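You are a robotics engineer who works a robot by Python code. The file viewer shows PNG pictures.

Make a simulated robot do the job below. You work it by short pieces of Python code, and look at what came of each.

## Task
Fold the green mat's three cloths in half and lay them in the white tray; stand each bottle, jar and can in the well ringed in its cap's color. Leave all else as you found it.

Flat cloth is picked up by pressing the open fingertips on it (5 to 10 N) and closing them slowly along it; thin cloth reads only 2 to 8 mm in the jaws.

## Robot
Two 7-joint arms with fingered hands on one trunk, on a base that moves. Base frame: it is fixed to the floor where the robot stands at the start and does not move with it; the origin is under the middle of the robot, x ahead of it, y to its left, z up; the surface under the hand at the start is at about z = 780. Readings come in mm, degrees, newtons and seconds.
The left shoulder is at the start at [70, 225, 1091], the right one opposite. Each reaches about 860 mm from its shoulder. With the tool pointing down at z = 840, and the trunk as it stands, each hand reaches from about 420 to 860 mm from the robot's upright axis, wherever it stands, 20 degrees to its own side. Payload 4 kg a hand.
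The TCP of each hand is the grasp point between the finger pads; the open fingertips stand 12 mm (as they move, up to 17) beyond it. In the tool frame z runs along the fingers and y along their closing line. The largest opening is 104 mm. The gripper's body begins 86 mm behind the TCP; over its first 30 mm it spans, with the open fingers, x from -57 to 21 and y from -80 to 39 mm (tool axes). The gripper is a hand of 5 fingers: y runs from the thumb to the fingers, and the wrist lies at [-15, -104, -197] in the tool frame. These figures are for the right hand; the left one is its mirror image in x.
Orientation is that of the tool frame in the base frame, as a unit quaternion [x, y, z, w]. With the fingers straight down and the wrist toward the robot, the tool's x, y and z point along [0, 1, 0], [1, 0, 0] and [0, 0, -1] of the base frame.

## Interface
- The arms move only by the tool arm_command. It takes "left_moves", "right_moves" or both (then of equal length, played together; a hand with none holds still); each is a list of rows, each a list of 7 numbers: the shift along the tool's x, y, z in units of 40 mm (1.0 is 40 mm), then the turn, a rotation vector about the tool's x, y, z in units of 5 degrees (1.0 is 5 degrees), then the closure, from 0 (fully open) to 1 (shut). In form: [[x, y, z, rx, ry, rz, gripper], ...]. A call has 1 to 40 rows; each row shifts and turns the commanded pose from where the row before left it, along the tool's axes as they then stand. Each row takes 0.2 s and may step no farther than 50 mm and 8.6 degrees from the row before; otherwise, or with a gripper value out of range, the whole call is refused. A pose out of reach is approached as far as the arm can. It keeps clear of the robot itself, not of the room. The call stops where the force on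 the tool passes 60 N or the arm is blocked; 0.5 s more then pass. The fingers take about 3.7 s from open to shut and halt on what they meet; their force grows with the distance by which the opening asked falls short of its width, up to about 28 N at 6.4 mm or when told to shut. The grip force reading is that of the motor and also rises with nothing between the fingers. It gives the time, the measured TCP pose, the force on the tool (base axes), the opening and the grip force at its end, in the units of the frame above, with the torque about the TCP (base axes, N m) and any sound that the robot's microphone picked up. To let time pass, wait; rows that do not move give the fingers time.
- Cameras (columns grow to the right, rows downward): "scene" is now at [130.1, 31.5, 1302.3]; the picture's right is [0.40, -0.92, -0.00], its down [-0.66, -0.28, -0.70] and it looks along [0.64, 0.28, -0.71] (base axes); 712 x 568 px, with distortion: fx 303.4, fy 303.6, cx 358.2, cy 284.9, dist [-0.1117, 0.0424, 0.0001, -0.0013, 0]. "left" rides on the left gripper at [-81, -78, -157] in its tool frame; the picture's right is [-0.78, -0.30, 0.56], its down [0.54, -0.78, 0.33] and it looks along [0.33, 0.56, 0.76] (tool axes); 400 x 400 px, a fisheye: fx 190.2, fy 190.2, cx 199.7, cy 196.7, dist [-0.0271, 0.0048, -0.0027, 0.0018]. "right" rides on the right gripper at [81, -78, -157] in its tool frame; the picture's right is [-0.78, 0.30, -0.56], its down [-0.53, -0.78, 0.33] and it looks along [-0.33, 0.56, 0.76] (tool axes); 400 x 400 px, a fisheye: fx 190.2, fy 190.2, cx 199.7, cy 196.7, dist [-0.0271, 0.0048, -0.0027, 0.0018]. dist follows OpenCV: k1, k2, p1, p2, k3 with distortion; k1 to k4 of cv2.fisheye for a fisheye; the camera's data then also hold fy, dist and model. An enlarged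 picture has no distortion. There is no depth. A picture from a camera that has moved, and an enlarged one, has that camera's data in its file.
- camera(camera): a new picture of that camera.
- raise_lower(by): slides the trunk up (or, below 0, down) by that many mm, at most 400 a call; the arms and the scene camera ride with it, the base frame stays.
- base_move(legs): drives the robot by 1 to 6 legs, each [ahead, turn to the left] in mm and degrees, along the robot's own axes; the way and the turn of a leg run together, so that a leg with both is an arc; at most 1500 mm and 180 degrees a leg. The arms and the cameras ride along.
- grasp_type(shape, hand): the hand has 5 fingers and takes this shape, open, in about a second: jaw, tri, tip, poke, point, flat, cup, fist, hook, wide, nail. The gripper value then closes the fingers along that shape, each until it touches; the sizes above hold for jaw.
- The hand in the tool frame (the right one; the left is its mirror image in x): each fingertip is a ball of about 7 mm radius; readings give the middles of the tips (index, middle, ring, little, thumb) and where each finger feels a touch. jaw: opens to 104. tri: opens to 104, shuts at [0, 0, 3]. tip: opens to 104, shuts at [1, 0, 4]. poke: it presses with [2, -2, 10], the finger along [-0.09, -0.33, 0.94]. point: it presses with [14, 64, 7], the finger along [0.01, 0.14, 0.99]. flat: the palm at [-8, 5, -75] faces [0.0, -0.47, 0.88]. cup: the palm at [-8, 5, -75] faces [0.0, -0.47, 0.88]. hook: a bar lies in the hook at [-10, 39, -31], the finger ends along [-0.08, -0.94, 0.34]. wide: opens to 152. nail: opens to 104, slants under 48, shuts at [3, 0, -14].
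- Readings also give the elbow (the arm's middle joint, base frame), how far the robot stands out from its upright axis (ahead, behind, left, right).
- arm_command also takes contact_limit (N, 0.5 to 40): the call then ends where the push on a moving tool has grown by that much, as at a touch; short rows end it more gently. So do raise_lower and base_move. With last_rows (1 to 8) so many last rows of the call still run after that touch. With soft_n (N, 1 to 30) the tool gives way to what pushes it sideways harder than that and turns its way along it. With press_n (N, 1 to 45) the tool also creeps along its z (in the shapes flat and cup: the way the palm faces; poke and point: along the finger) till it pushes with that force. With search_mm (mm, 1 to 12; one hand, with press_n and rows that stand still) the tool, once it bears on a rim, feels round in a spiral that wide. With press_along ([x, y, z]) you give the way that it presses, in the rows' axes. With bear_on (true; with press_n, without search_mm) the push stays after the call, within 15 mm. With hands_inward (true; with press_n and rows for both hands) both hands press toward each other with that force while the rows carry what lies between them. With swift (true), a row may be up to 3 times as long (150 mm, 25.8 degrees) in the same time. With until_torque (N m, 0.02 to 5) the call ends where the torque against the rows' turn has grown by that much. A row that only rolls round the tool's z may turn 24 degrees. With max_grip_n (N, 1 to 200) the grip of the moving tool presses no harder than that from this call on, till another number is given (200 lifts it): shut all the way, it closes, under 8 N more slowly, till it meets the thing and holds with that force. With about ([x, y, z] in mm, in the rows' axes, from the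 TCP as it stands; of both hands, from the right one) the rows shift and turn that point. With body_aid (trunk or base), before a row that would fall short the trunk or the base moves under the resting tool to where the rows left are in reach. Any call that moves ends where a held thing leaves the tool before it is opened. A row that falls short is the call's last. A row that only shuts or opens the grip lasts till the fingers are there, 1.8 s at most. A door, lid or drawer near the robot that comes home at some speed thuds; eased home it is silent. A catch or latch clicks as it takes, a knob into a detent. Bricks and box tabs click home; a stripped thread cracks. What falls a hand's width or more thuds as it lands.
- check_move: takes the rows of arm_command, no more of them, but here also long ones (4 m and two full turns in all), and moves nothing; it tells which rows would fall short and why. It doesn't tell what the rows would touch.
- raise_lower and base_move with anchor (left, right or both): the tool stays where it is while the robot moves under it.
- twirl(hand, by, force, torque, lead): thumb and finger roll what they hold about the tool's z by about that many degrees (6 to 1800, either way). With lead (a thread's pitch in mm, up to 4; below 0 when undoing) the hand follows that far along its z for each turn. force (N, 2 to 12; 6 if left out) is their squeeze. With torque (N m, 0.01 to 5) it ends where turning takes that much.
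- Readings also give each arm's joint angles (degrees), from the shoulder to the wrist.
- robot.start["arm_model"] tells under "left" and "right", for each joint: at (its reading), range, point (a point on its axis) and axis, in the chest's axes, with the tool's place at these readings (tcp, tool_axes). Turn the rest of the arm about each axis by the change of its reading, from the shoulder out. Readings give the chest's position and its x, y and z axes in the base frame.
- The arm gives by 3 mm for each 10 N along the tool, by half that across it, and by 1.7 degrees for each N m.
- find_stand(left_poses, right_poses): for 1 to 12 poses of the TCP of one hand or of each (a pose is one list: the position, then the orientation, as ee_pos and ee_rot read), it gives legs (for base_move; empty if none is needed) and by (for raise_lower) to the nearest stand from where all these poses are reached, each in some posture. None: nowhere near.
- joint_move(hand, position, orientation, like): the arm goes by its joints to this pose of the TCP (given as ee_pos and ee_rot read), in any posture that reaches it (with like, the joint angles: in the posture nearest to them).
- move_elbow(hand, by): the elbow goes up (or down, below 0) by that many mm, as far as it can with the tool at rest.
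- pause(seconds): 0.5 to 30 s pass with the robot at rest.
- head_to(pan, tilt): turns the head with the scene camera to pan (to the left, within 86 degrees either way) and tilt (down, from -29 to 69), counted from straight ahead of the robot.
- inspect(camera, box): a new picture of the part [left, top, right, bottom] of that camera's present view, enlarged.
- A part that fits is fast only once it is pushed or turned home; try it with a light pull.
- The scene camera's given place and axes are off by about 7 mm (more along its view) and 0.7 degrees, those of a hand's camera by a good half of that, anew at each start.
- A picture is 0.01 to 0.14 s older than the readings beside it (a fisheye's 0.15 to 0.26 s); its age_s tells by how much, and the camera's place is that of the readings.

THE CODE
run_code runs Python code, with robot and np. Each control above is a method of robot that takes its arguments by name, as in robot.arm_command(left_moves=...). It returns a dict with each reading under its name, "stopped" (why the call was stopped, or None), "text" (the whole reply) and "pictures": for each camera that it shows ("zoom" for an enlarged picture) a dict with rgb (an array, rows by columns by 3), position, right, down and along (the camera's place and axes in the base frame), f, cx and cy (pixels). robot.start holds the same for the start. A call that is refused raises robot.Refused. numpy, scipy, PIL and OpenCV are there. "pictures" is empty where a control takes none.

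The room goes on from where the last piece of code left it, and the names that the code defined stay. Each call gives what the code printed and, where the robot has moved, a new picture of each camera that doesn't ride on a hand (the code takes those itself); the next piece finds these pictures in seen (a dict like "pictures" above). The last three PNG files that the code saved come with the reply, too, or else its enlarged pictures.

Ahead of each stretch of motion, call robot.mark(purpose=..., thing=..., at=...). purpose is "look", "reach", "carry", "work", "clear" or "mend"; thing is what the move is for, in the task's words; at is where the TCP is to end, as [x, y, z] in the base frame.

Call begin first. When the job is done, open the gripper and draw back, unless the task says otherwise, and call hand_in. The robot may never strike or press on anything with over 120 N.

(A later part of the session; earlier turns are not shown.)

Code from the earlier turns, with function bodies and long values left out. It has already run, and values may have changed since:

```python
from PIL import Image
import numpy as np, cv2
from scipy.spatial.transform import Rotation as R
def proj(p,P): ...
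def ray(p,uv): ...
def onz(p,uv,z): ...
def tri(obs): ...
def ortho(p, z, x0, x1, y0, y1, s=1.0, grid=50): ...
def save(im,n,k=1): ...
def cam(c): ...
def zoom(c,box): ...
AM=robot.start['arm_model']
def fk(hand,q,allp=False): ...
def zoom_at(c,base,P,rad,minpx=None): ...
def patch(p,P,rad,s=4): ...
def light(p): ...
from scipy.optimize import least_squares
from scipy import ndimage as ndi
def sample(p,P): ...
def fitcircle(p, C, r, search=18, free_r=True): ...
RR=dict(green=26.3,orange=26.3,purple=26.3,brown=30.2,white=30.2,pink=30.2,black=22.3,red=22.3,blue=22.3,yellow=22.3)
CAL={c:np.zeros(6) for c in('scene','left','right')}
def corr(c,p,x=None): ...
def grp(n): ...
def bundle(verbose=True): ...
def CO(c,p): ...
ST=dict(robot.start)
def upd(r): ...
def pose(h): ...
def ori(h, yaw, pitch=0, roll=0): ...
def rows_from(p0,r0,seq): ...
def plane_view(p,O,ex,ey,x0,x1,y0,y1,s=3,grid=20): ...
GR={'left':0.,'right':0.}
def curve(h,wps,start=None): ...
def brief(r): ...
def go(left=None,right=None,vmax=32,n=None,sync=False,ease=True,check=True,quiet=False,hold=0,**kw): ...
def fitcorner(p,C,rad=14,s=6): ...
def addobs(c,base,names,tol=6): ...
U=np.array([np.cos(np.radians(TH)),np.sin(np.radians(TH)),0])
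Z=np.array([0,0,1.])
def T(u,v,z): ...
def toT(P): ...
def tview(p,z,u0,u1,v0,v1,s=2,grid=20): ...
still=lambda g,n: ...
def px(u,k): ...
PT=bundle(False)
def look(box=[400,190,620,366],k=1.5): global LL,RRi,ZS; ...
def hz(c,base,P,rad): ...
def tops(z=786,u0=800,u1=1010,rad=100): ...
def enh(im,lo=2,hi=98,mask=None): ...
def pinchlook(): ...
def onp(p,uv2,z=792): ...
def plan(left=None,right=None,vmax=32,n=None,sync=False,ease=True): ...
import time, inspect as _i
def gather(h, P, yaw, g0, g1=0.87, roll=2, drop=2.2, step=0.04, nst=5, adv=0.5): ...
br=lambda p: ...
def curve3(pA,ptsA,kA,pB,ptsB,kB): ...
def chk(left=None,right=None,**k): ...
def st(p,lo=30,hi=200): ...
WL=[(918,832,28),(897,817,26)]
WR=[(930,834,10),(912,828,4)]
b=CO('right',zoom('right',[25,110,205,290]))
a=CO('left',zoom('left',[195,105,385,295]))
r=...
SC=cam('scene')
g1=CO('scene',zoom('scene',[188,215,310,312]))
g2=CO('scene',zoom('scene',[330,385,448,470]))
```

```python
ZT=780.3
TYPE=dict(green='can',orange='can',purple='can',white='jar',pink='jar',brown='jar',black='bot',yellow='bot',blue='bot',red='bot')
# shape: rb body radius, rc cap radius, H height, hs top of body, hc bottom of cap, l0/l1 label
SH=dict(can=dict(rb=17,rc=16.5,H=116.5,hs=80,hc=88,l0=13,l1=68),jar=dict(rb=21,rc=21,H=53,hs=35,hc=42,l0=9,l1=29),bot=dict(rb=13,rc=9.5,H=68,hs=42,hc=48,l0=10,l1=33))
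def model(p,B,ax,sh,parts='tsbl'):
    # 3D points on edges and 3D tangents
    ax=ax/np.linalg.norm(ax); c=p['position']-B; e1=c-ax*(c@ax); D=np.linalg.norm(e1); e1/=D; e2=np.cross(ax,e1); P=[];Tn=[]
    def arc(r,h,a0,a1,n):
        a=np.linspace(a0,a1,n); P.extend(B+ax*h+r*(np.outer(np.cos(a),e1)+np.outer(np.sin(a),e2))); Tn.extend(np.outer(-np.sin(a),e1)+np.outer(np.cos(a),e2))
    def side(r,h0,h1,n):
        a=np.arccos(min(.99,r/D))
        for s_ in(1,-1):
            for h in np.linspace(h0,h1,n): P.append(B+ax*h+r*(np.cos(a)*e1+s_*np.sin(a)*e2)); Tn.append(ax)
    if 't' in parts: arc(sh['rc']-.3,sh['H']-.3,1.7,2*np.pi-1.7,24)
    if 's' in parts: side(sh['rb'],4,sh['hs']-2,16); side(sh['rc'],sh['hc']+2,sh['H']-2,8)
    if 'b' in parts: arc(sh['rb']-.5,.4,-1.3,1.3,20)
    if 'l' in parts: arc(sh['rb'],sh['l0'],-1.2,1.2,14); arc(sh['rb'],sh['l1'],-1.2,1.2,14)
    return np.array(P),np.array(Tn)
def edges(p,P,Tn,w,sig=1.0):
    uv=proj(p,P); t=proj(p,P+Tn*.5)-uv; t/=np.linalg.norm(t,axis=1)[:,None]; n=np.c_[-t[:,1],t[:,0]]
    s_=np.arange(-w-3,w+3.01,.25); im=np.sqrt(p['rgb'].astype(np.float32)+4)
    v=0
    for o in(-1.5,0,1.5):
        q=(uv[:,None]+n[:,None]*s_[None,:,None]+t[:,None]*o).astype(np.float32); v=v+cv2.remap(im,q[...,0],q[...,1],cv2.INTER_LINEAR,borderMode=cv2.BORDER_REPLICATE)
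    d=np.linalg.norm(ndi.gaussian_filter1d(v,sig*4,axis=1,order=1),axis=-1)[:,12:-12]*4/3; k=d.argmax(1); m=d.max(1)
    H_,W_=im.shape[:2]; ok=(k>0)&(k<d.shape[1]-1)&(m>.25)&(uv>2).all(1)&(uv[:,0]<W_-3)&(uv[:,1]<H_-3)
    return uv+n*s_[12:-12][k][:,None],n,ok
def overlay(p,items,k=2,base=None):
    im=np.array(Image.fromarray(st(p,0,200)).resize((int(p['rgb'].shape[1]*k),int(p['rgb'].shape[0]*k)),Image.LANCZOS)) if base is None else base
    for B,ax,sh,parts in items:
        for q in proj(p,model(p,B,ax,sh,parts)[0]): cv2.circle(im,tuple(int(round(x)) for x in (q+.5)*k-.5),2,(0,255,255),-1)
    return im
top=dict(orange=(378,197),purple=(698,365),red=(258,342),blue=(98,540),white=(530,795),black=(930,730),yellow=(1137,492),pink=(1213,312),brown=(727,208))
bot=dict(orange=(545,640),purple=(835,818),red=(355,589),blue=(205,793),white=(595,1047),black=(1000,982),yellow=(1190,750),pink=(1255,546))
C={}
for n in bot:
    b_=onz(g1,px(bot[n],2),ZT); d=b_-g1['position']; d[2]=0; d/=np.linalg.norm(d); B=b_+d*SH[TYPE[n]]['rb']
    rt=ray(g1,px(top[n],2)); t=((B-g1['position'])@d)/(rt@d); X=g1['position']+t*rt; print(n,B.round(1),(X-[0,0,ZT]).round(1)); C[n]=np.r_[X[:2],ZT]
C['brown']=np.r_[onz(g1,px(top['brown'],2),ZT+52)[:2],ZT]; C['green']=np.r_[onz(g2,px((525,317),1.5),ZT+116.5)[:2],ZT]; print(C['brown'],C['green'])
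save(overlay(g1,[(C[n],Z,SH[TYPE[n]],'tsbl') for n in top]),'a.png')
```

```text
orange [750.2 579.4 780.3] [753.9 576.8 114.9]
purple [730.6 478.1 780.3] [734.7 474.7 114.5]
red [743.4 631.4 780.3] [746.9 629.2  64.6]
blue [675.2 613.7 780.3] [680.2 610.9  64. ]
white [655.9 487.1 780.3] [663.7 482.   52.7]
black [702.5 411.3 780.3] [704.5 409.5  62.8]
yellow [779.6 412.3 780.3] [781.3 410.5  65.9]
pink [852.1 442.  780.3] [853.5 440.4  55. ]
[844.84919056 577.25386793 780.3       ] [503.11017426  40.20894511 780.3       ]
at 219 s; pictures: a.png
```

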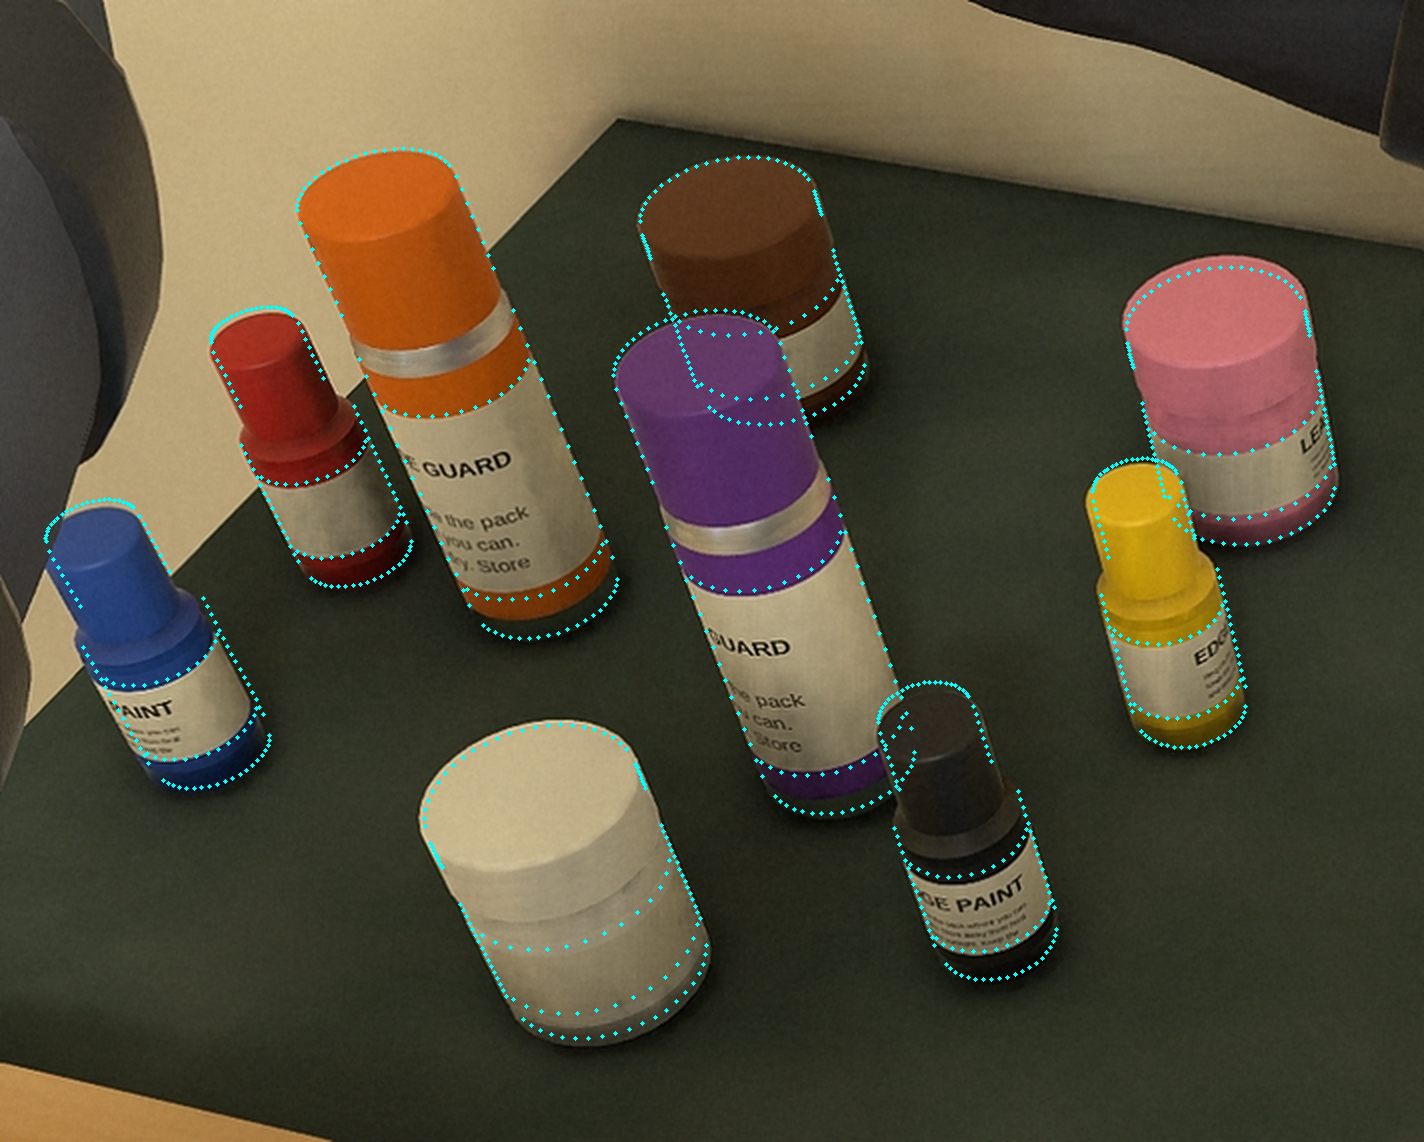

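```python
KEYS=('rb','rc','H','l0','l1')
def fitall(views,ws=(6,3,2),shape=True,names=None,sig=1.):
    # views: list of (pic,name,parts)
    names=sorted({v[1] for v in views}); ty=sorted({TYPE[n] for n in names}) if shape else []
    def unpack(x):
        c={n:np.r_[x[2*i:2*i+2],C[n][2]] for i,n in enumerate(names)}; s_={t:dict(SH[t]) for t in SH}
        for j,t in enumerate(ty): s_[t].update(zip(KEYS,x[2*len(names)+5*j:][:5]))
        return c,s_
    x=np.r_[np.ravel([C[n][:2] for n in names]),[SH[t][k] for t in ty for k in KEYS]]; x0=x.copy()
    for w in ws:
        c,s_=unpack(x); E=[edges(p,*model(p,c[n],Z,s_[TYPE[n]],pa),w,sig) for p,n,pa in views]
        def f(x):
            c,s_=unpack(x); out=[(x-x0)*.02]
            for (p,n,pa),(e,nn,ok) in zip(views,E): out.append((((proj(p,model(p,c[n],Z,s_[TYPE[n]],pa)[0])-e)*nn).sum(1))[ok])
            return np.concatenate(out)
        o=least_squares(f,x,loss='cauchy',f_scale=w/5); x=o.x
    c,s_=unpack(x); C.update(c); SH.update(s_); print('median res',np.median(np.abs(o.fun)).round(2))
C['white'][:2]=(661,483); C['pink'][:2]=(853,441); C['blue'][:2]=(677,613)
SH['bot']['H']=66;SH['jar']['H']=54.5;SH['can']['H']=115.5;SH['can']['l0']=14
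VW=[(g1,n,'tsbl') for n in top]+[(g2,'green','tsbl')]
VW=[(p,n,'tsb' if n=='white' else pa) for p,n,pa in VW]
fitall(VW,ws=(7,4,3,2))
print({n:C[n][:2].round(1).tolist() for n in C}); print({t:{k:round(float(v),2) for k,v in SH[t].items()} for t in SH})
save(overlay(g1,[(C[n],Z,SH[TYPE[n]],'tsbl') for n in top]),'a.png'); save(overlay(g2,[(C['green'],Z,SH['can'],'tsbl')],1.5),'b.png')
# wells
wz=CO('scene',zoom('scene',[150,305,262,410])); save(ortho(wz,810.3,385,610,345,530,5,20),'c.png')
```

```text
median res 0.21
{'orange': [753.4, 576.4], 'purple': [733.6, 473.4], 'red': [746.5, 628.7], 'blue': [678.9, 611.3], 'white': [662.3, 480.1], 'black': [703.4, 408.5], 'yellow': [780.8, 411.0], 'pink': [853.7, 440.0], 'brown': [841.9, 573.8], 'green': [503.5, 40.4]}
{'can': {'rb': 17.25, 'rc': 16.63, 'H': 116.34, 'hs': 80.0, 'hc': 88.0, 'l0': 16.03, 'l1': 68.1}, 'jar': {'rb': 21.22, 'rc': 21.59, 'H': 55.96, 'hs': 35.0, 'hc': 42.0, 'l0': 10.26, 'l1': 28.99}, 'bot': {'rb': 13.18, 'rc': 10.53, 'H': 65.93, 'hs': 42.0, 'hc': 48.0, 'l0': 10.7, 'l1': 32.4}}
at 219 s; pictures: a.png, b.png, c.png
```

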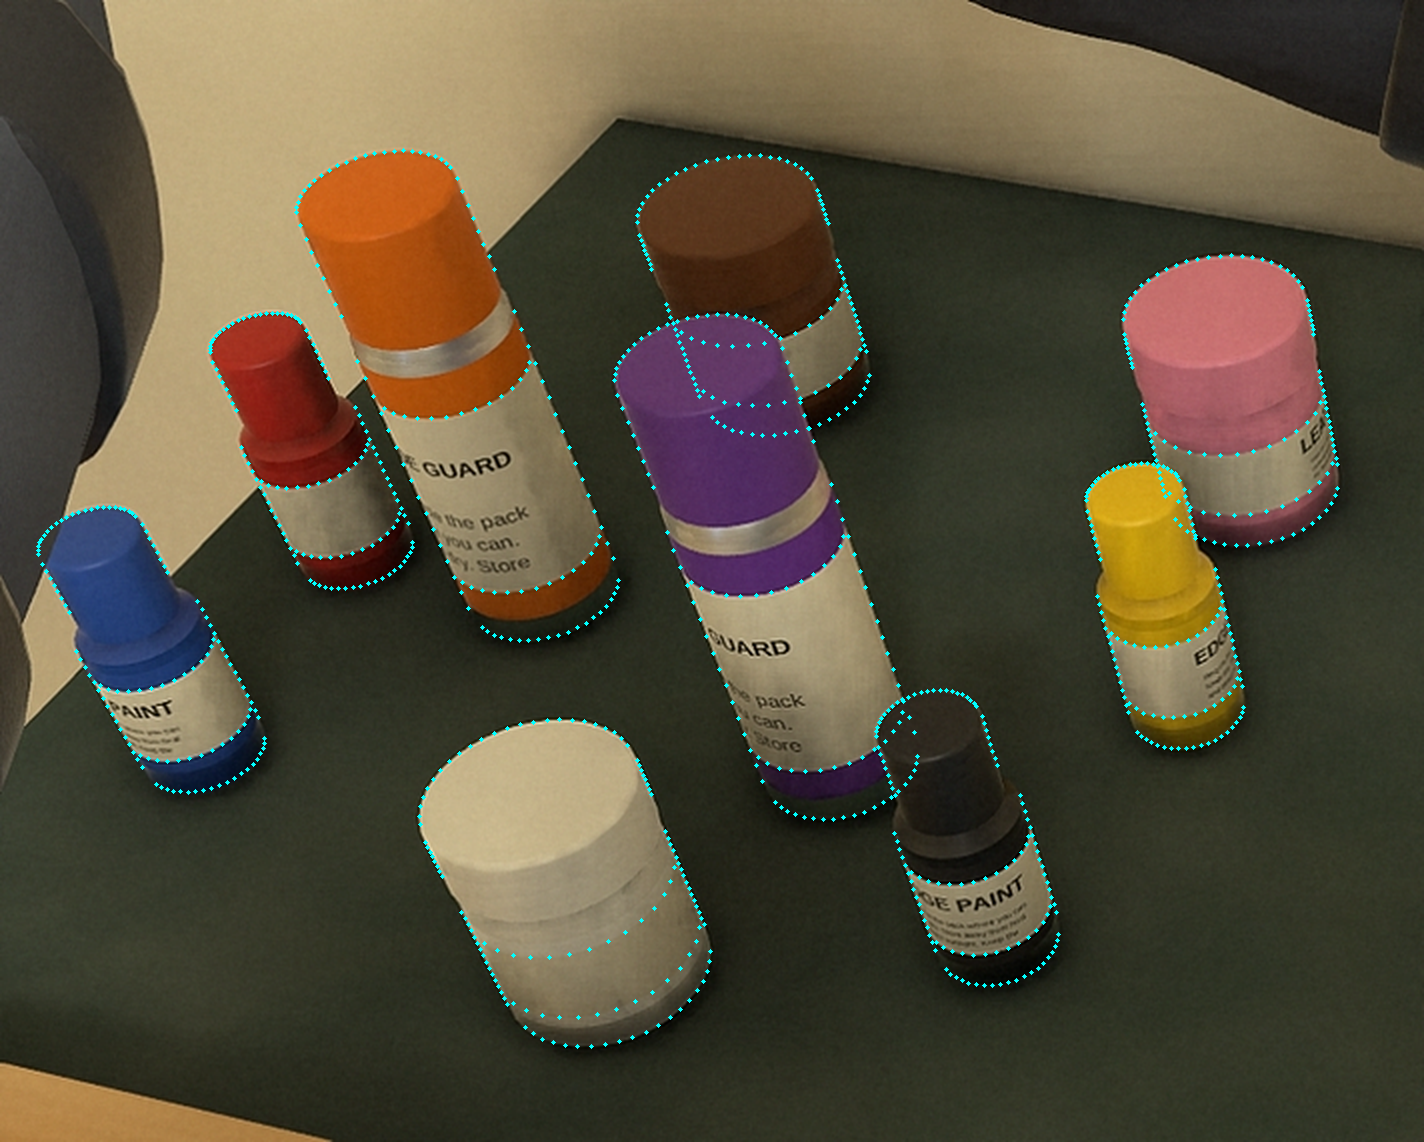

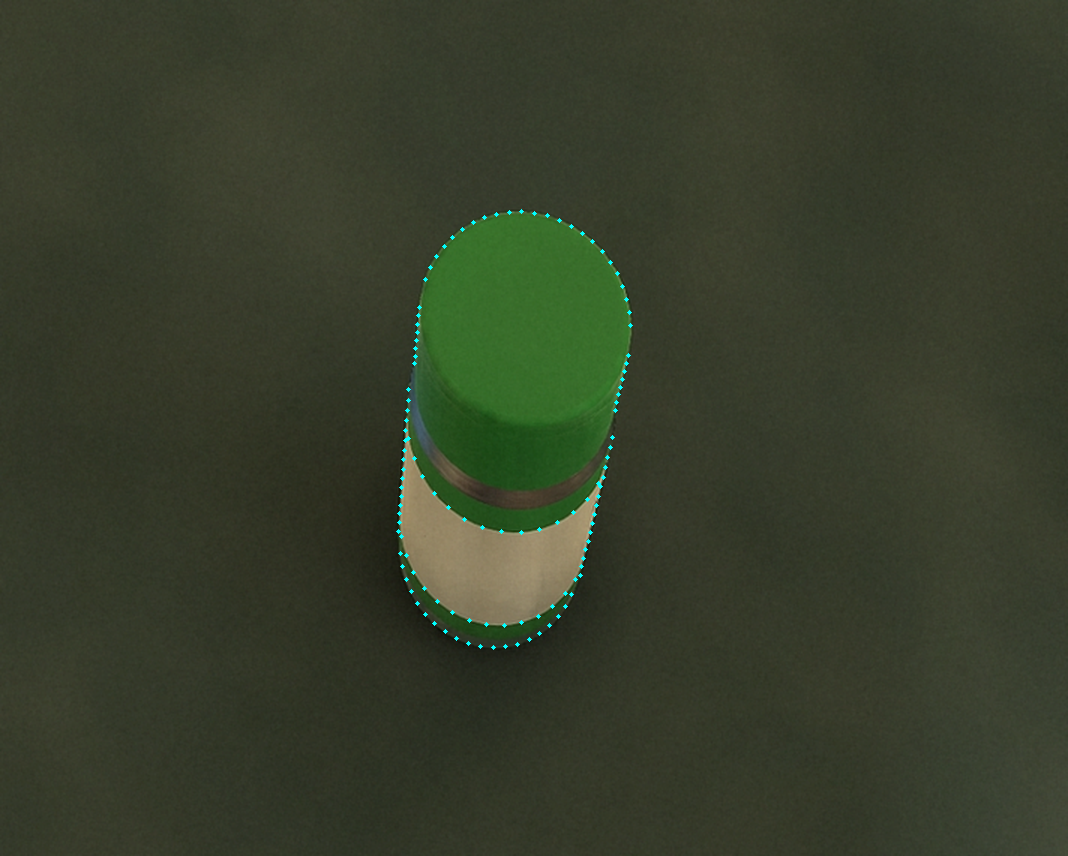

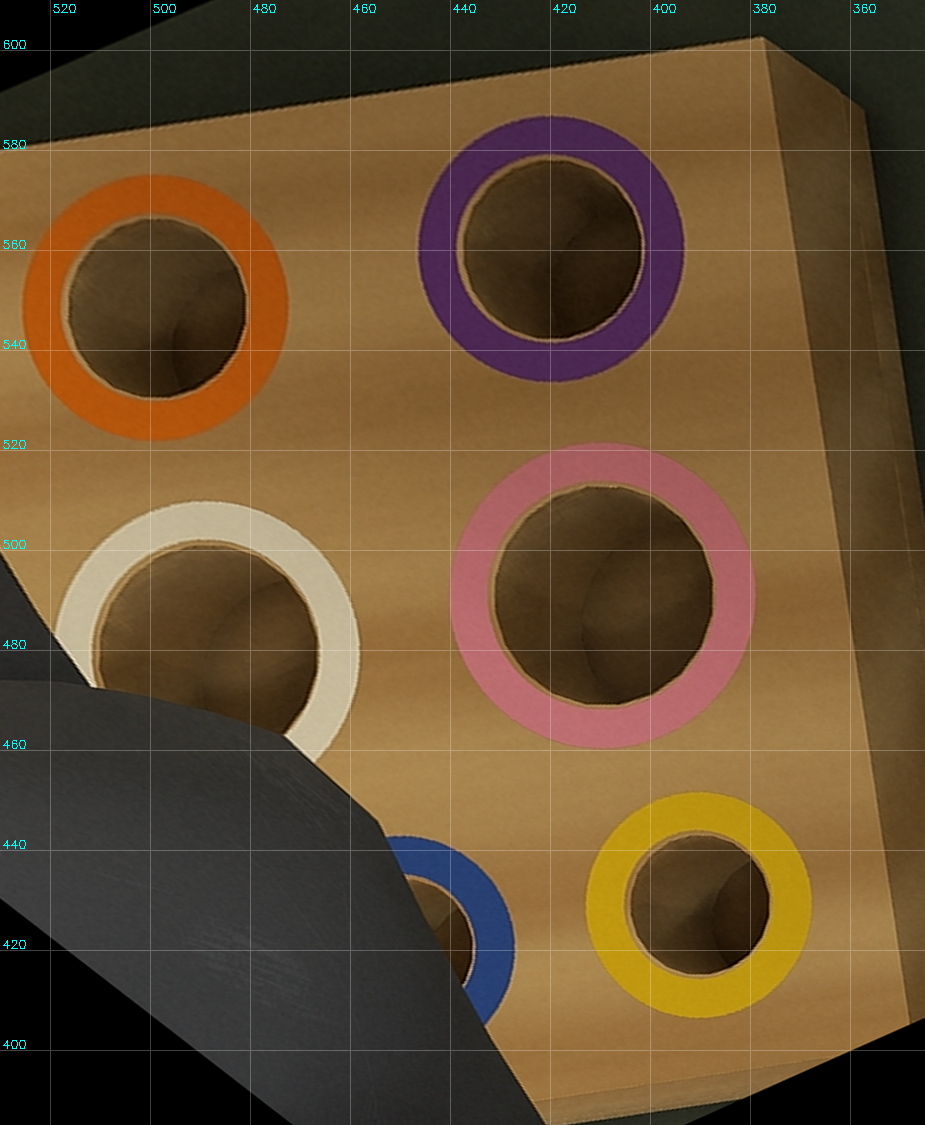

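```python
print(ST['chest position'],ST['chest axes'],ST['robot x, y, heading'] if 'robot x, y, heading' in ST else None)
print(AM['left'])
LIM=np.array(AM['left']['range'])
def chest(x=226.5,y=0.3,hd=0.4,dz=0): return np.array([x,y,1094.5+dz]),R.from_euler('z',hd,degrees=True).as_matrix()
P_,O_,pts,_=fk('left',ST['left_joint angles'],True); cp=np.array(ST['chest position']); ca=np.array(ST['chest axes']).T
print(cp+ca@P_,ST['left_ee_pos'],(cp+pts@ca.T).round(0))
def ik(P,O,ch,q0=(95,35,-105,115,35,-70,100),h='left'):
    cp,ca=ch; Pc=ca.T@(P-cp); Oc=ca.T@O.as_matrix(); mid=LIM.mean(1); half=(LIM[:,1]-LIM[:,0])/2
    def f(q):
        p,o=fk(h,q); return np.r_[p-Pc,200*R.from_matrix(Oc.T@o).as_rotvec(),2*((q-mid)/half)**4]
    o=least_squares(f,np.clip(q0,LIM[:,0]+1,LIM[:,1]-1),bounds=(LIM[:,0],LIM[:,1]),max_nfev=60); q=o.x
    return q,np.linalg.norm(o.fun[:6]),np.min(np.minimum(q-LIM[:,0],LIM[:,1]-q))
tg={'W'+n:np.r_[PT['w_'+n][:2],850] for n in('yellow','blue','black','pink','green')}; tg.update({n:np.r_[C[n][:2],835] for n in('pink','brown','red','white')}); tg['green']=np.r_[C['green'][:2],885]
for ch_ in ((226.5,.3,.4,0),(226.5,.3,.4,150),(226.5,.3,25,100)):
    print(ch_)
    for n,P in tg.items():
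        o=[ik(P,ori('left',y),chest(*ch_)) for y in(-40,-15,10,35,60,85)]; print('  %-8s'%n,[int(m) if e<2 else None for q,e,m in o])
```

```text
[226.2, -19.0, 1099.7] [[1.0, 0.0031, -0.0002], [-0.0031, 0.9998, 0.0176], [0.0003, -0.0176, 0.9998]] [226.5, 0.3, 0.4]
{'at': [73.76, 122.17, -40.27, 137.15, 108.58, -72.53, 24.0], 'range': [[-66.0, 170.0], [-23.0, 147.0], [-147.0, 147.0], [2.0, 144.0], [-164.0, 164.0], [-115.0, 115.0], [-172.0, 172.0]], 'point': [[69.5, 157.4, -4.0], [69.5, 227.4, -4.1], [18.9, 311.2, 10.4], [-84.4, 513.7, 55.9], [6.4, 492.0, 94.8], [191.3, 410.7, 155.1], [224.4, 410.5, 111.2]], 'axis': [[0.0, -1.0, 0.0022], [0.2792, 0.0021, 0.9602], [0.5113, -0.8468, -0.1468], [0.4398, 0.4045, -0.8019], [-0.877, 0.3859, -0.2863], [-0.3237, -0.9148, -0.2416], [-0.602, 0.0021, 0.7985]], 'slides': [False, False, False, False, False, False, False], 'tcp': [295.8, 395.1, -42.0], 'tool_axes': [[-0.0012, 1.0, -0.0035], [1.0, 0.0012, 0.0002], [0.0002, -0.0035, -1.0]]}
[832.84750778  68.07198169 901.21087084] [833.2, 66.0, 904.6] [[ 295.  139. 1098.]
 [ 295.  209. 1100.]
 [ 378.  258. 1121.]
 [ 584.  356. 1164.]
 [ 628.  271. 1134.]
 [ 681.   79. 1065.]
 [ 724.   81. 1031.]]
(226.5, 0.3, 0.4, 0)
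  Wyellow  [3, None, None, None, None, None]
  Wblue    [7, 2, None, None, None, None]
  Wblack   [12, 6, 2, 2, 5, 3]
  Wpink    [10, 2, None, None, None, None]
  Wgreen   [33, 27, 24, 20, 17, 19]
  pink     [54, 64, 57, 44, 31, 23]
  brown    [10, 48, 62, 56, 41, 30]
  red      [34, 55, 63, 59, 44, 30]
  white    [45, 34, 26, 22, 23, 14]
  green    [None, None, None, 0, 0, 0]
(226.5, 0.3, 0.4, 150)
  Wyellow  [15, 9, 2, None, None, None]
  Wblue    [25, 18, 10, 4, 1, 2]
  Wblack   [36, 34, 31, 23, 17, 16]
  Wpink    [22, 14, 8, 3, 3, 6]
  Wgreen   [18, 41, 38, 31, 28, 29]
  pink     [43, 60, 70, 57, 41, 31]
  brown    [None, 27, 48, 55, 52, 38]
  red      [None, 44, 60, 69, 60, 43]
  white    [47, 46, 37, 33, 34, 26]
  green    [0, 1, 6, 0, None, None]
(226.5, 0.3, 25, 100)
  Wyellow  [16, 8, 1, None, None, 4]
  Wblue    [25, 16, 8, 3, 3, 6]
  Wblack   [38, 37, 28, 20, 17, 18]
  Wpink    [26, 18, 11, 8, 10, 12]
  Wgreen   [48, 53, 43, 36, 35, 28]
  pink     [None, 21, 37, 34, 24, None]
  brown    [None, None, None, None, None, None]
  red      [None, None, 38, 48, 46, 31]
  white    [57, 57, 49, 46, 34, 25]
  green    [10, 9, 13, 6, 0, None]
at 219 s; pictures: none, as the robot has not moved
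```

```python
sc=CO('scene',SC)
for uv in((10,35),(70,125),(125,215)):
    d=ray(sc,uv); t=(1011-toT(sc['position'])[0])/(d@U); print('corner',toT(sc['position']+t*d).round(0))
np.set_printoptions(suppress=True,linewidth=200)
for ch_ in ((226.5,.3,.4,200),(186,0,.4,130),(166,0,.4,100)):
    print(ch_)
    for n,P in tg.items():
        o=[ik(P,ori('left',y),chest(*ch_)) for y in(-65,-40,-15,10,35,60)]; print('  %-8s'%n,[int(m) if e<2 else None for q,e,m in o], o[2][0].round(0))
hr=CO('right',zoom('right',[135,150,400,300])); hs_=CO('scene',zoom('scene',[540,220,640,305]))
hr=CO('right',zoom('right',[170,150,320,300]))
save(st(hr,0,140),'a.png',2.5); save(st(hs_,0,140),'b.png',1.6); print(ST['right_fingertips'])
```

```text
corner [1011. 1040. 1248.]
corner [1011. 1065. 1057.]
corner [1011. 1084.  737.]
(226.5, 0.3, 0.4, 200)
  Wyellow  [27, 22, 16, 10, 6, 5] [  6. 100. -87. 128. -60. -32. 129.]
  Wblue    [37, 31, 6, 18, 12, 9] [  79.  118. -141.  119.  -27.   -1.   82.]
  Wblack   [47, 44, 42, 23, 23, 23] [ -8. 105. -82.  97.  68.  39.  11.]
  Wpink    [22, 28, 21, 15, 11, 11] [ 18.  99. -86. 122. -44. -20. 119.]
  Wgreen   [24, 53, 49, 37, 37, 34] [  3.  98. -66.  89.  30.  19.  50.]
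  pink     [None, 31, 52, 62, 64, 46] [ 51.  50. -69.  55.  90. -33. -23.]
  brown    [None, None, None, 37, 46, 42] [  61.   40. -100.    8.  -23.   46.  105.]
  red      [None, None, 32, 52, 61, 62] [ 50.  61. -79.  34. -38.  42. 106.]
  white    [35, 43, 52, 44, 40, 41] [ 22.  81. -62.  91.  86. -14. -10.]
  green    [10, 7, 8, 3, 2, None] [ 23.  32. -85. 136. -10. -94.  71.]
(186, 0, 0.4, 130)
  Wyellow  [22, 15, 8, 1, None, None] [ 29. 111. -93. 136. -33. -18. 107.]
  Wblue    [31, 25, 17, 9, 3, 1] [  51.  117. -108.  127.  -15.   -2.   84.]
  Wblack   [25, 34, 31, 25, 21, 16] [  1. 115. -81. 105.  58.  32.  24.]
  Wpink    [31, 23, 15, 8, 4, 5] [ 34. 106. -85. 128.   8. -14.  71.]
  Wgreen   [36, 19, 34, 40, 33, 30] [  74.  103. -110.   94.  130.  -25.  -57.]
  pink     [None, 23, 49, 60, 57, 43] [ 61.  49. -72.  52.  91. -40. -22.]
  brown    [None, None, None, 34, 42, 38] [ 69.  40. -86.   8. 133. -50. -66.]
  red      [None, None, 32, 53, 61, 58] [ 49.  59. -49.  35. 107. -53. -59.]
  white    [41, 47, 50, 42, 38, 39] [ 26.  82. -52.  94.  86. -27.  -9.]
  green    [7, 2, 3, 7, 4, None] [  67.   28. -107.  141.   19.  -96.   99.]
(166, 0, 0.4, 100)
  Wyellow  [21, 13, 6, None, None, None] [ 33. 114. -88. 138.  -8. -15.  86.]
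  Wblue    [30, 23, 15, 7, 1, None] [ 40. 118. -94. 129.   7.  -1.  68.]
  Wblack   [31, 25, 28, 25, 19, 15] [ 11. 119. -82. 107.  43.  27.  39.]
  Wpink    [31, 23, 14, 7, 3, 4] [ 34. 108. -78. 129.  34. -15.  49.]
  Wgreen   [31, 25, 40, 39, 32, 30] [  71.  103. -101.   94.  124.  -29.  -49.]
  pink     [None, 9, 45, 56, 57, 42] [ 66.  47. -72.  47.  92. -44. -23.]
  brown    [None, None, None, 28, 38, 32] [ 72.  39. -89.   8. 132. -51. -64.]
  red      [None, None, 29, 51, 59, 56] [ 54.  56. -44.  31.  99. -58. -58.]
  white    [46, 52, 51, 42, 39, 36] [ 32.  81. -53.  93.  87. -33.  -9.]
  green    [7, 2, 2, 7, 7, None] [  79.   27. -109.  141.   29.  -92.  103.]
[[6.2, 24.7, 4.0], [-11.0, 24.0, 3.5], [-27.5, 25.1, -0.3], [-42.9, 26.9, -13.2], [-0.2, -25.6, 2.8]]
at 219 s; pictures: a.png, b.png
```

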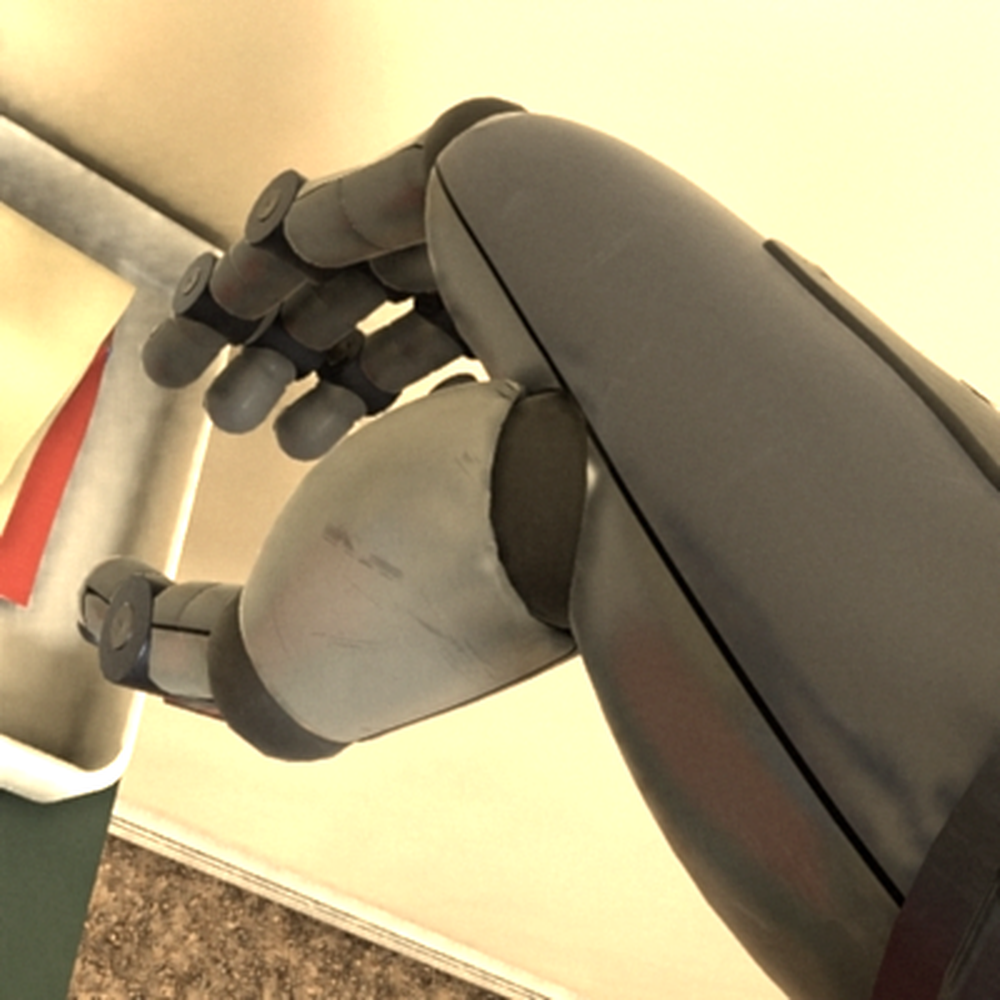

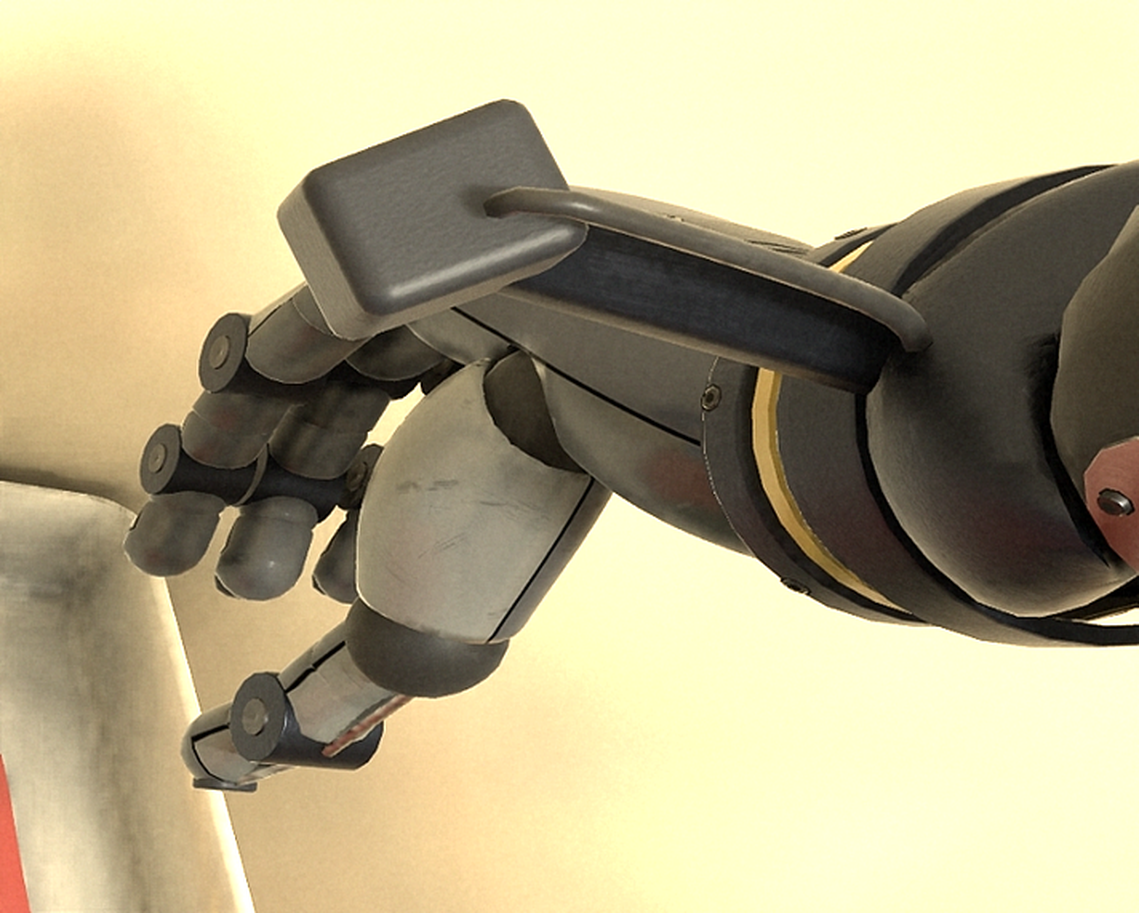

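```python
pr,orr=pose('right')
for n,ua,ub in (('iDIP',(192,280),(157,458)),('iPIP',(267,205),(219,352)),('tIP',(122,628),(255,715)),('tMCP',(290,675),(427,632)),('tTip',(118,595),(215,742)),('iTip',(178,352),(165,535)),('tCMC',(545,505),(535,410))):
    X,e=tri([(hr,px(ua,2.5)),(hs_,px(ub,1.6))]); print(n,orr.inv().apply(X-pr).round(1),e)
print(robot.start.keys())
```

```text
iDIP [13.6 35.7 -8.3] [0.1, 0.1]
iPIP [ 17.   39.5 -34.6] [0.2, 0.2]
tIP [  8.8 -34.4 -18.1] [0.3, 0.3]
tMCP [  3.4 -40.3 -54.2] [0.0, 0.0]
tTip [  1.  -23.2   3.5] [1.0, 1.0]
iTip [ 5.9 27.2  3.2] [0.5, 0.5]
tCMC [ 12.4 -29.  -96.7] [0.1, 0.1]
dict_keys(['stopped', 'text', 'time', 'left_ee_pos', 'left_ee_rot', 'left_force', 'left_wrist_torque', 'left_width', 'left_gripper_force', 'left_shape', 'left_fingertips', 'left_joint angles', 'left_elbow', 'right_ee_pos', 'right_ee_rot', 'right_force', 'right_wrist_torque', 'right_width', 'right_gripper_force', 'right_shape', 'right_fingertips', 'right_joint angles', 'right_elbow', 'trunk travel left (down, up)', 'robot x, y, heading', 'stands out', 'chest position', 'chest axes', 'head pan, tilt', 'pictures', 'arm_model'])
at 219 s; pictures: none, as the robot has not moved
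```

```python
def handmodel(w,sq=0):
    # left hand: spheres (x,y,z,r); sq: how much farther ring and little finger close
    S=[]
    def cap(a,b,ra,rb):
        a=np.array(a,float);b=np.array(b,float)
        for t in np.linspace(0,1,max(2,int(np.linalg.norm(a-b)/5))): S.append([*(a+(b-a)*t),ra+(rb-ra)*t])
    it=lambda w_,v:np.interp(w_,(0,34,104),v)
    for x,xm,dz,extra in((-6,-12,0,0),(11,8,0,0),(28,27,-4,1),(43,46,-16.5,1)):
        for w_ in ({w,max(-10,w-sq)} if extra else {w}):
            tip=(x,w_/2+7.5,4+dz); dip=(x,it(w_,(19,36,66)),-8+dz); pip=((x+xm)/2,it(w_,(29,42,62)),-35+dz*.7); mcp=(xm,27,-78)
            cap(tip,dip,7.5,8.5); cap(dip,pip,8.5,9.5); cap(pip,mcp,9.5,12)
    tip=(0,-w/2-8,3); ip=(0,-it(w,(20,35,59)),-18); mc=(-2,-it(w,(33,40,52)),-54)
    cap(tip,ip,8,10); cap(ip,mc,10,14); cap(mc,(-3,-32,-97),17,20)
    for x in(-5,18,42): cap((x,25,-85),(x*.6+6,-45,-135),16,20)
    cap((15,-62,-152),(15,-104,-197),43,48); cap((-81,-78,-165),(0,-95,-185),28,14)
    return np.array(S)
ZW=786.3
def cyls(n,B):
    s_=SH[TYPE[n]]; return [(B[0],B[1],s_['rb']+.2,B[2]+s_['hc']),(B[0],B[1],s_['rc']+.2,B[2]+s_['H'])]
def clear(P,O,S,world,skip=()):
    X=P+O.apply(S[:,:3]); best=(1e3,None)
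    for n,B in world.items():
        if n in skip: continue
        for x,y,r_,zt in cyls(n,B):
            dr=np.hypot(X[:,0]-x,X[:,1]-y)-r_; dz=X[:,2]-zt
            d=np.where((dr>0)&(dz>0),np.hypot(dr,dz),np.maximum(dr,dz))-S[:,3]; m=d.min()
            if m<best[0]: best=(m,n)
    return best
HG=dict(bot=60.5,jar=51.5,can=105.5); OFF=np.array([2.4,.8,0])
def tcp_for(n,B,O,off=None): return B+Z*HG[TYPE[n]]-O.apply(OFF if off is None else off)
WELL={n:np.r_[PT['w_'+n][:2],ZW] for n in TYPE}
def scan(n,B,world,yaws,extra):
    S=handmodel(2*SH[TYPE[n]]['rc']+extra,extra+14); return [int(min(clear(tcp_for(n,B,ori('left',y))+Z*dz,ori('left',y),S,world,(n,))[0] for dz in(0,15,30))) for y in yaws]
yaws=list(range(-70,101,15))
def tryorder(order):
    world={n:C[n].copy() for n in TYPE}; print('yaw            ',yaws)
    for n in order:
        print('%-7s pick   '%n,scan(n,world[n],world,yaws,14)); world[n]=WELL[n]; print('        place  ',scan(n,world[n],world,yaws,9))
tryorder(['pink','purple','black','yellow','white','blue','red','brown','orange','green'])
```

```text
yaw             [-70, -55, -40, -25, -10, 5, 20, 35, 50, 65, 80, 95]
pink    pick    [56, 55, 45, 34, 24, 16, 14, 17, 26, 37, 47, 37]
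        place   [118, 111, 103, 99, 100, 107, 111, 110, 113, 118, 127, 138]
purple  pick    [43, 44, 43, 42, 41, 35, 28, 24, 29, 34, 37, 36]
        place   [57, 52, 47, 44, 42, 41, 42, 44, 48, 53, 52, 48]
black   pick    [15, 13, 15, 16, 21, 22, 21, 18, 15, 14, 15, 16]
        place   [115, 116, 115, 118, 124, 132, 141, 147, 139, 123, 112, 110]
yellow  pick    [80, 75, 72, 72, 76, 82, 89, 80, 72, 68, 63, 59]
        place   [9, 7, 3, 3, 5, 6, 7, 6, 9, 13, 20, 26]
white   pick    [73, 71, 62, 55, 46, 42, 40, 40, 46, 51, 59, 59]
        place   [6, 9, 17, 28, 35, 43, 48, 38, 28, 19, 12, 10]
blue    pick    [-3, 3, 6, 8, 10, 14, 14, 14, 19, 27, 35, 32]
        place   [6, 8, 10, 9, 7, 9, 10, 11, 10, 12, 11, 9]
red     pick    [-16, -12, -4, 4, 13, 21, 20, 11, 0, -9, -18, -18]
        place   [6, 7, 10, 10, 11, 7, 2, 0, 3, 1, 6, 8]
brown   pick    [43, 32, 22, 13, 9, 11, 18, 29, 40, 37, 31, 20]
        place   [6, 9, 17, 9, 3, 3, 10, 19, 19, 19, 12, 9]
orange  pick    [201, 200, 180, 166, 161, 164, 175, 172, 170, 173, 181, 191]
        place   [13, 16, 23, 32, 42, 42, 42, 42, 33, 24, 17, 15]
green   pick    [277, 290, 300, 311, 309, 304, 296, 290, 287, 287, 291, 298]
        place   [13, 16, 23, 32, 42, 42, 42, 42, 33, 24, 17, 15]
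at 219 s; pictures: none, as the robot has not moved
```

```python
tryorder(['yellow','pink','purple','black','blue','red','white','brown','orange','green'])
for dz in (150,180):
    print(dz)
    for n,yp,yw in (('yellow',-40,-40),('pink',-10,-30),('purple',-10,-20),('black',-5,-20),('blue',10,-30),('red',10,-20),('white',0,-15),('brown',30,-38),('orange',10,-10),('green',-35,-10)):
        o=[]
        for B,y in((C[n],yp),(WELL[n],yw)):
            for up in(0,90 if B is C[n] else 60):
                q,e,m=ik(tcp_for(n,B,ori('left',y))+Z*up,ori('left',y),chest(dz=dz)); o.append((int(m) if e<2 else None,int(q[3])))
        print('  ',n,o)
```

```text
yaw             [-70, -55, -40, -25, -10, 5, 20, 35, 50, 65, 80, 95]
yellow  pick    [4, 3, 7, 12, 12, 15, 16, 14, 8, 0, -7, -1]
        place   [181, 176, 171, 169, 172, 179, 184, 182, 183, 188, 195, 204]
pink    pick    [63, 56, 49, 45, 47, 52, 59, 51, 47, 49, 54, 46]
        place   [45, 39, 30, 21, 10, 3, 3, 9, 18, 29, 35, 23]
purple  pick    [43, 48, 44, 42, 41, 35, 28, 24, 29, 34, 37, 36]
        place   [57, 52, 47, 44, 42, 41, 42, 44, 48, 53, 52, 48]
black   pick    [22, 23, 26, 32, 40, 31, 23, 18, 15, 14, 15, 16]
        place   [115, 116, 115, 118, 124, 132, 141, 141, 132, 123, 112, 110]
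blue    pick    [-3, 3, 6, 8, 10, 14, 14, 14, 19, 27, 35, 32]
        place   [6, 8, 14, 20, 19, 22, 28, 31, 23, 16, 11, 9]
red     pick    [-16, -12, -4, 4, 13, 21, 20, 11, 0, -9, -18, -18]
        place   [6, 8, 14, 22, 16, 7, 2, 0, 3, 1, 6, 8]
white   pick    [73, 71, 62, 55, 46, 42, 40, 40, 46, 51, 59, 59]
        place   [6, 9, 13, 8, 9, 16, 9, 8, 13, 19, 12, 6]
brown   pick    [43, 32, 22, 13, 9, 11, 18, 29, 40, 37, 31, 20]
        place   [6, 9, 17, 9, 3, 3, 10, 19, 19, 19, 12, 9]
orange  pick    [201, 200, 180, 166, 161, 164, 175, 172, 170, 173, 181, 191]
        place   [13, 16, 23, 32, 42, 42, 42, 42, 33, 24, 17, 15]
green   pick    [277, 290, 300, 311, 309, 304, 296, 290, 287, 287, 291, 298]
        place   [13, 16, 23, 32, 42, 42, 42, 42, 33, 24, 17, 15]
150
   yellow [(58, 75), (59, 84), (15, 128), (9, 134)]
   pink [(63, 65), (68, 75), (20, 123), (13, 130)]
   purple [(49, 94), (43, 100), (18, 125), (14, 129)]
   black [(38, 105), (30, 113), (34, 101), (24, 107)]
   blue [(61, 81), (51, 89), (22, 121), (16, 127)]
   red [(62, 64), (66, 73), (30, 113), (22, 119)]
   white [(40, 103), (32, 111), (28, 115), (21, 122)]
   brown [(54, 56), (64, 66), (40, 92), (25, 98)]
   orange [(64, 79), (58, 85), (27, 116), (22, 121)]
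   green [(0, 143), (None, 143), (34, 102), (29, 106)]
180
   yellow [(52, 72), (60, 82), (19, 124), (12, 131)]
   pink [(59, 61), (70, 72), (24, 119), (16, 127)]
   purple [(52, 91), (45, 98), (22, 121), (16, 127)]
   black [(41, 102), (32, 111), (39, 98), (29, 104)]
   blue [(65, 77), (54, 87), (26, 117), (19, 124)]
   red [(58, 60), (68, 71), (33, 110), (27, 116)]
   white [(44, 99), (34, 109), (31, 112), (24, 119)]
   brown [(49, 51), (62, 64), (45, 88), (35, 95)]
   orange [(67, 76), (59, 84), (30, 113), (24, 119)]
   green [(3, 140), (None, 143), (30, 99), (31, 104)]
at 219 s; pictures: none, as the robot has not moved
```

```python
WORLD={n:C[n].copy() for n in TYPE}
def pathclear(wps,held=None,skip=(),off=None,**k):
    mv,q=plan(left=wps,n=40); best=(1e3,)
    for i,(P,O,g) in enumerate(q['left']):
        S=handmodel(max(104*(1-g),0),0); c=clear(P,O,S,WORLD,skip+((held,) if held else ()))
        if c[0]<best[0]: best=(round(c[0],1),c[1],i,'hand')
        if held:
            s_=SH[TYPE[held]]; B=P+O.apply(OFF)-Z*HG[TYPE[held]]
            for n,W in WORLD.items():
                if n==held: continue
                for x,y,r_,zt in cyls(n,W):
                    dr=np.hypot(B[0]-x,B[1]-y)-r_-s_['rb']; dz=B[2]-zt; d=np.hypot(dr,dz) if dr>0 and dz>0 else max(dr,dz)
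                    if d<best[0]: best=(round(d,1),n,i,'held')
    return best
gopen=lambda n,e=14:1-(2*SH[TYPE[n]]['rc']+e)/104
robot.mark(purpose='clear',thing='beige cloth',at=(pose('left')[0]+Z*180).tolist())
r=upd(robot.raise_lower(by=180)); brief(r); print(r['chest position'])
n='yellow'; O=ori('left',-20); Pg=tcp_for(n,C[n],O)
wl=[(np.array([800,280,985.]),ori('left',-10,4,1),gopen(n)),(Pg+[2,-12,75],O,gopen(n)),(Pg+Z*32,O,gopen(n))]
wr=[(np.array([780,-240,1075.]),ori('right',6,6,6),.6),(np.array([660,-290,1050.]),ori('right',4,4,6),.55),(np.array([630,-300,1040.]),ori('right',4,4,6),.55)]
print(pathclear(wl),chk(left=wl,right=wr,vmax=40,sync=True))
```

```text
t 221.8 stopped: None
  left [834.0, 65.9, 1084.1] F [0.0, -0.2, -0.2] w 34.7 gf 0.1 q [104, 30, -112, 108, 42, -69, 104] elbow [583.0, 377.0, 1339.1]
  right [886.0, -184.9, 1083.7] F [0.0, 0.2, -1.3] w 34.3 gf 0.1 q [83, 44, -82, 94, -124, 58, -129] elbow [546.0, -440.0, 1249.0]
[226.5, -22.1, 1279.0]
(np.float64(19.6), 'yellow', 39, 'hand') (14, 'every row is in reach\nleft fingertips at the last pose, as now bent (base frame): [[800.0, 393.0, 868.0], [805.0, 410.0, 868.0], [812.0, 425.0, 871.0], [819.0, 439.0, 884.0], [755.0, 416.0, 869.0]]\nright fingertips at the last pose, as now bent (base frame): [[654.0, -291.0, 1040.0], [655.0, -308.0, 1038.0], [657.0, -325.0, 1041.0], [659.0, -342.0, 1052.0], [605.0, -301.0, 1037.0]]')
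at 222 s; pictures: scene
```

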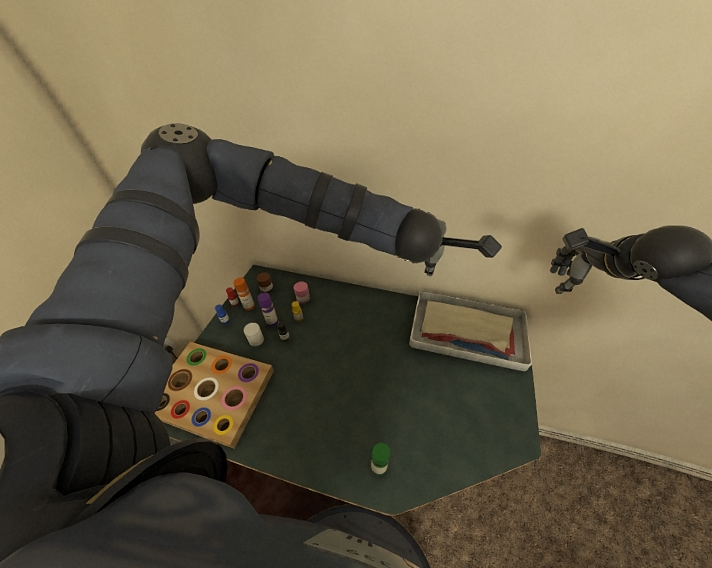

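```python
SC=cam('scene'); g3=CO('scene',zoom('scene',[205,262,324,357]))
C0={n:C[n].copy() for n in C}
fitall([(g3,n,'tsb' if n=='white' else 'tsbl') for n in top],ws=(5,3,2),shape=False)
print({n:(C[n]-C0[n])[:2].round(1).tolist() for n in top})
for n in WELL:
    z=hz('scene',SC,PT['w_'+n],40); c,rr,q=fitcircle(z,PT['w_'+n],RR[n],4); print(n,(c-PT['w_'+n])[:2].round(1),round(rr,2),round(q,2))
fitall(VW+[(g3,n,'tsb' if n=='white' else 'tsbl') for n in top],ws=(5,3,2),shape=False)
WORLD={n:C[n].copy() for n in TYPE}
n='yellow'; Pg=tcp_for(n,C[n],O); wl[1]=(Pg+[2,-12,75],O,gopen(n)); wl[2]=(Pg+Z*32,O,gopen(n))
robot.mark(purpose='reach',thing='yellow-capped bottle',at=Pg.tolist())
r=go(left=wl,right=wr,vmax=40,sync=True,max_grip_n=10)
LL=cam('left'); save(LL,'a.png',2.5); print(r['left_fingertips'])
```

```text
median res 0.22
{'orange': [-0.5, -0.6], 'purple': [-0.5, -0.5], 'red': [-0.5, -0.6], 'blue': [-0.5, -0.7], 'white': [-0.5, -0.6], 'black': [-0.6, -0.5], 'yellow': [-0.5, -0.5], 'pink': [-0.5, -0.5], 'brown': [-0.5, -0.6]}
green [-0.4 -0.2] 26.63 1.0
orange [-0.1 -0.3] 26.58 1.0
purple [-0.2 -0.2] 26.58 1.0
white [-0.2 -0.1] 30.55 1.0
pink [-0.2 -0.2] 30.49 1.0
brown [-0.2 -0.1] 30.56 0.95
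black [-0.3 -0. ] 22.54 0.52
yellow [-0.2 -0.2] 22.52 1.0
blue [-0.2 -0.1] 22.56 1.0
red [-0.3 -0.1] 22.57 1.0
median res 0.26
t 225.8 stopped: None
  left [778.7, 407.3, 871.5] F [-0.5, 0.4, 0.3] w 34.7 gf 0.0 q [80, 66, -117, 82, 100, -16, -12] elbow [438.0, 521.0, 1243.0]
  right [630.2, -300.0, 1041.4] F [0.0, -0.4, -0.7] w 45.6 gf 0.1 q [73, 91, -85, 143, -133, 55, -117] elbow [313.0, -555.0, 1275.0]
  | left joints allow a turn about the tool's z of: [0.0, 0.0]
  | right joints allow a turn about the tool's z of: [10.0, -20.0]
[[-5.8, 25.8, 3.9], [11.0, 24.8, 4.5], [28.2, 24.8, 1.2], [42.9, 26.1, -12.4], [-0.1, -25.8, 2.6]]
at 226 s; pictures: scene, a.png
```

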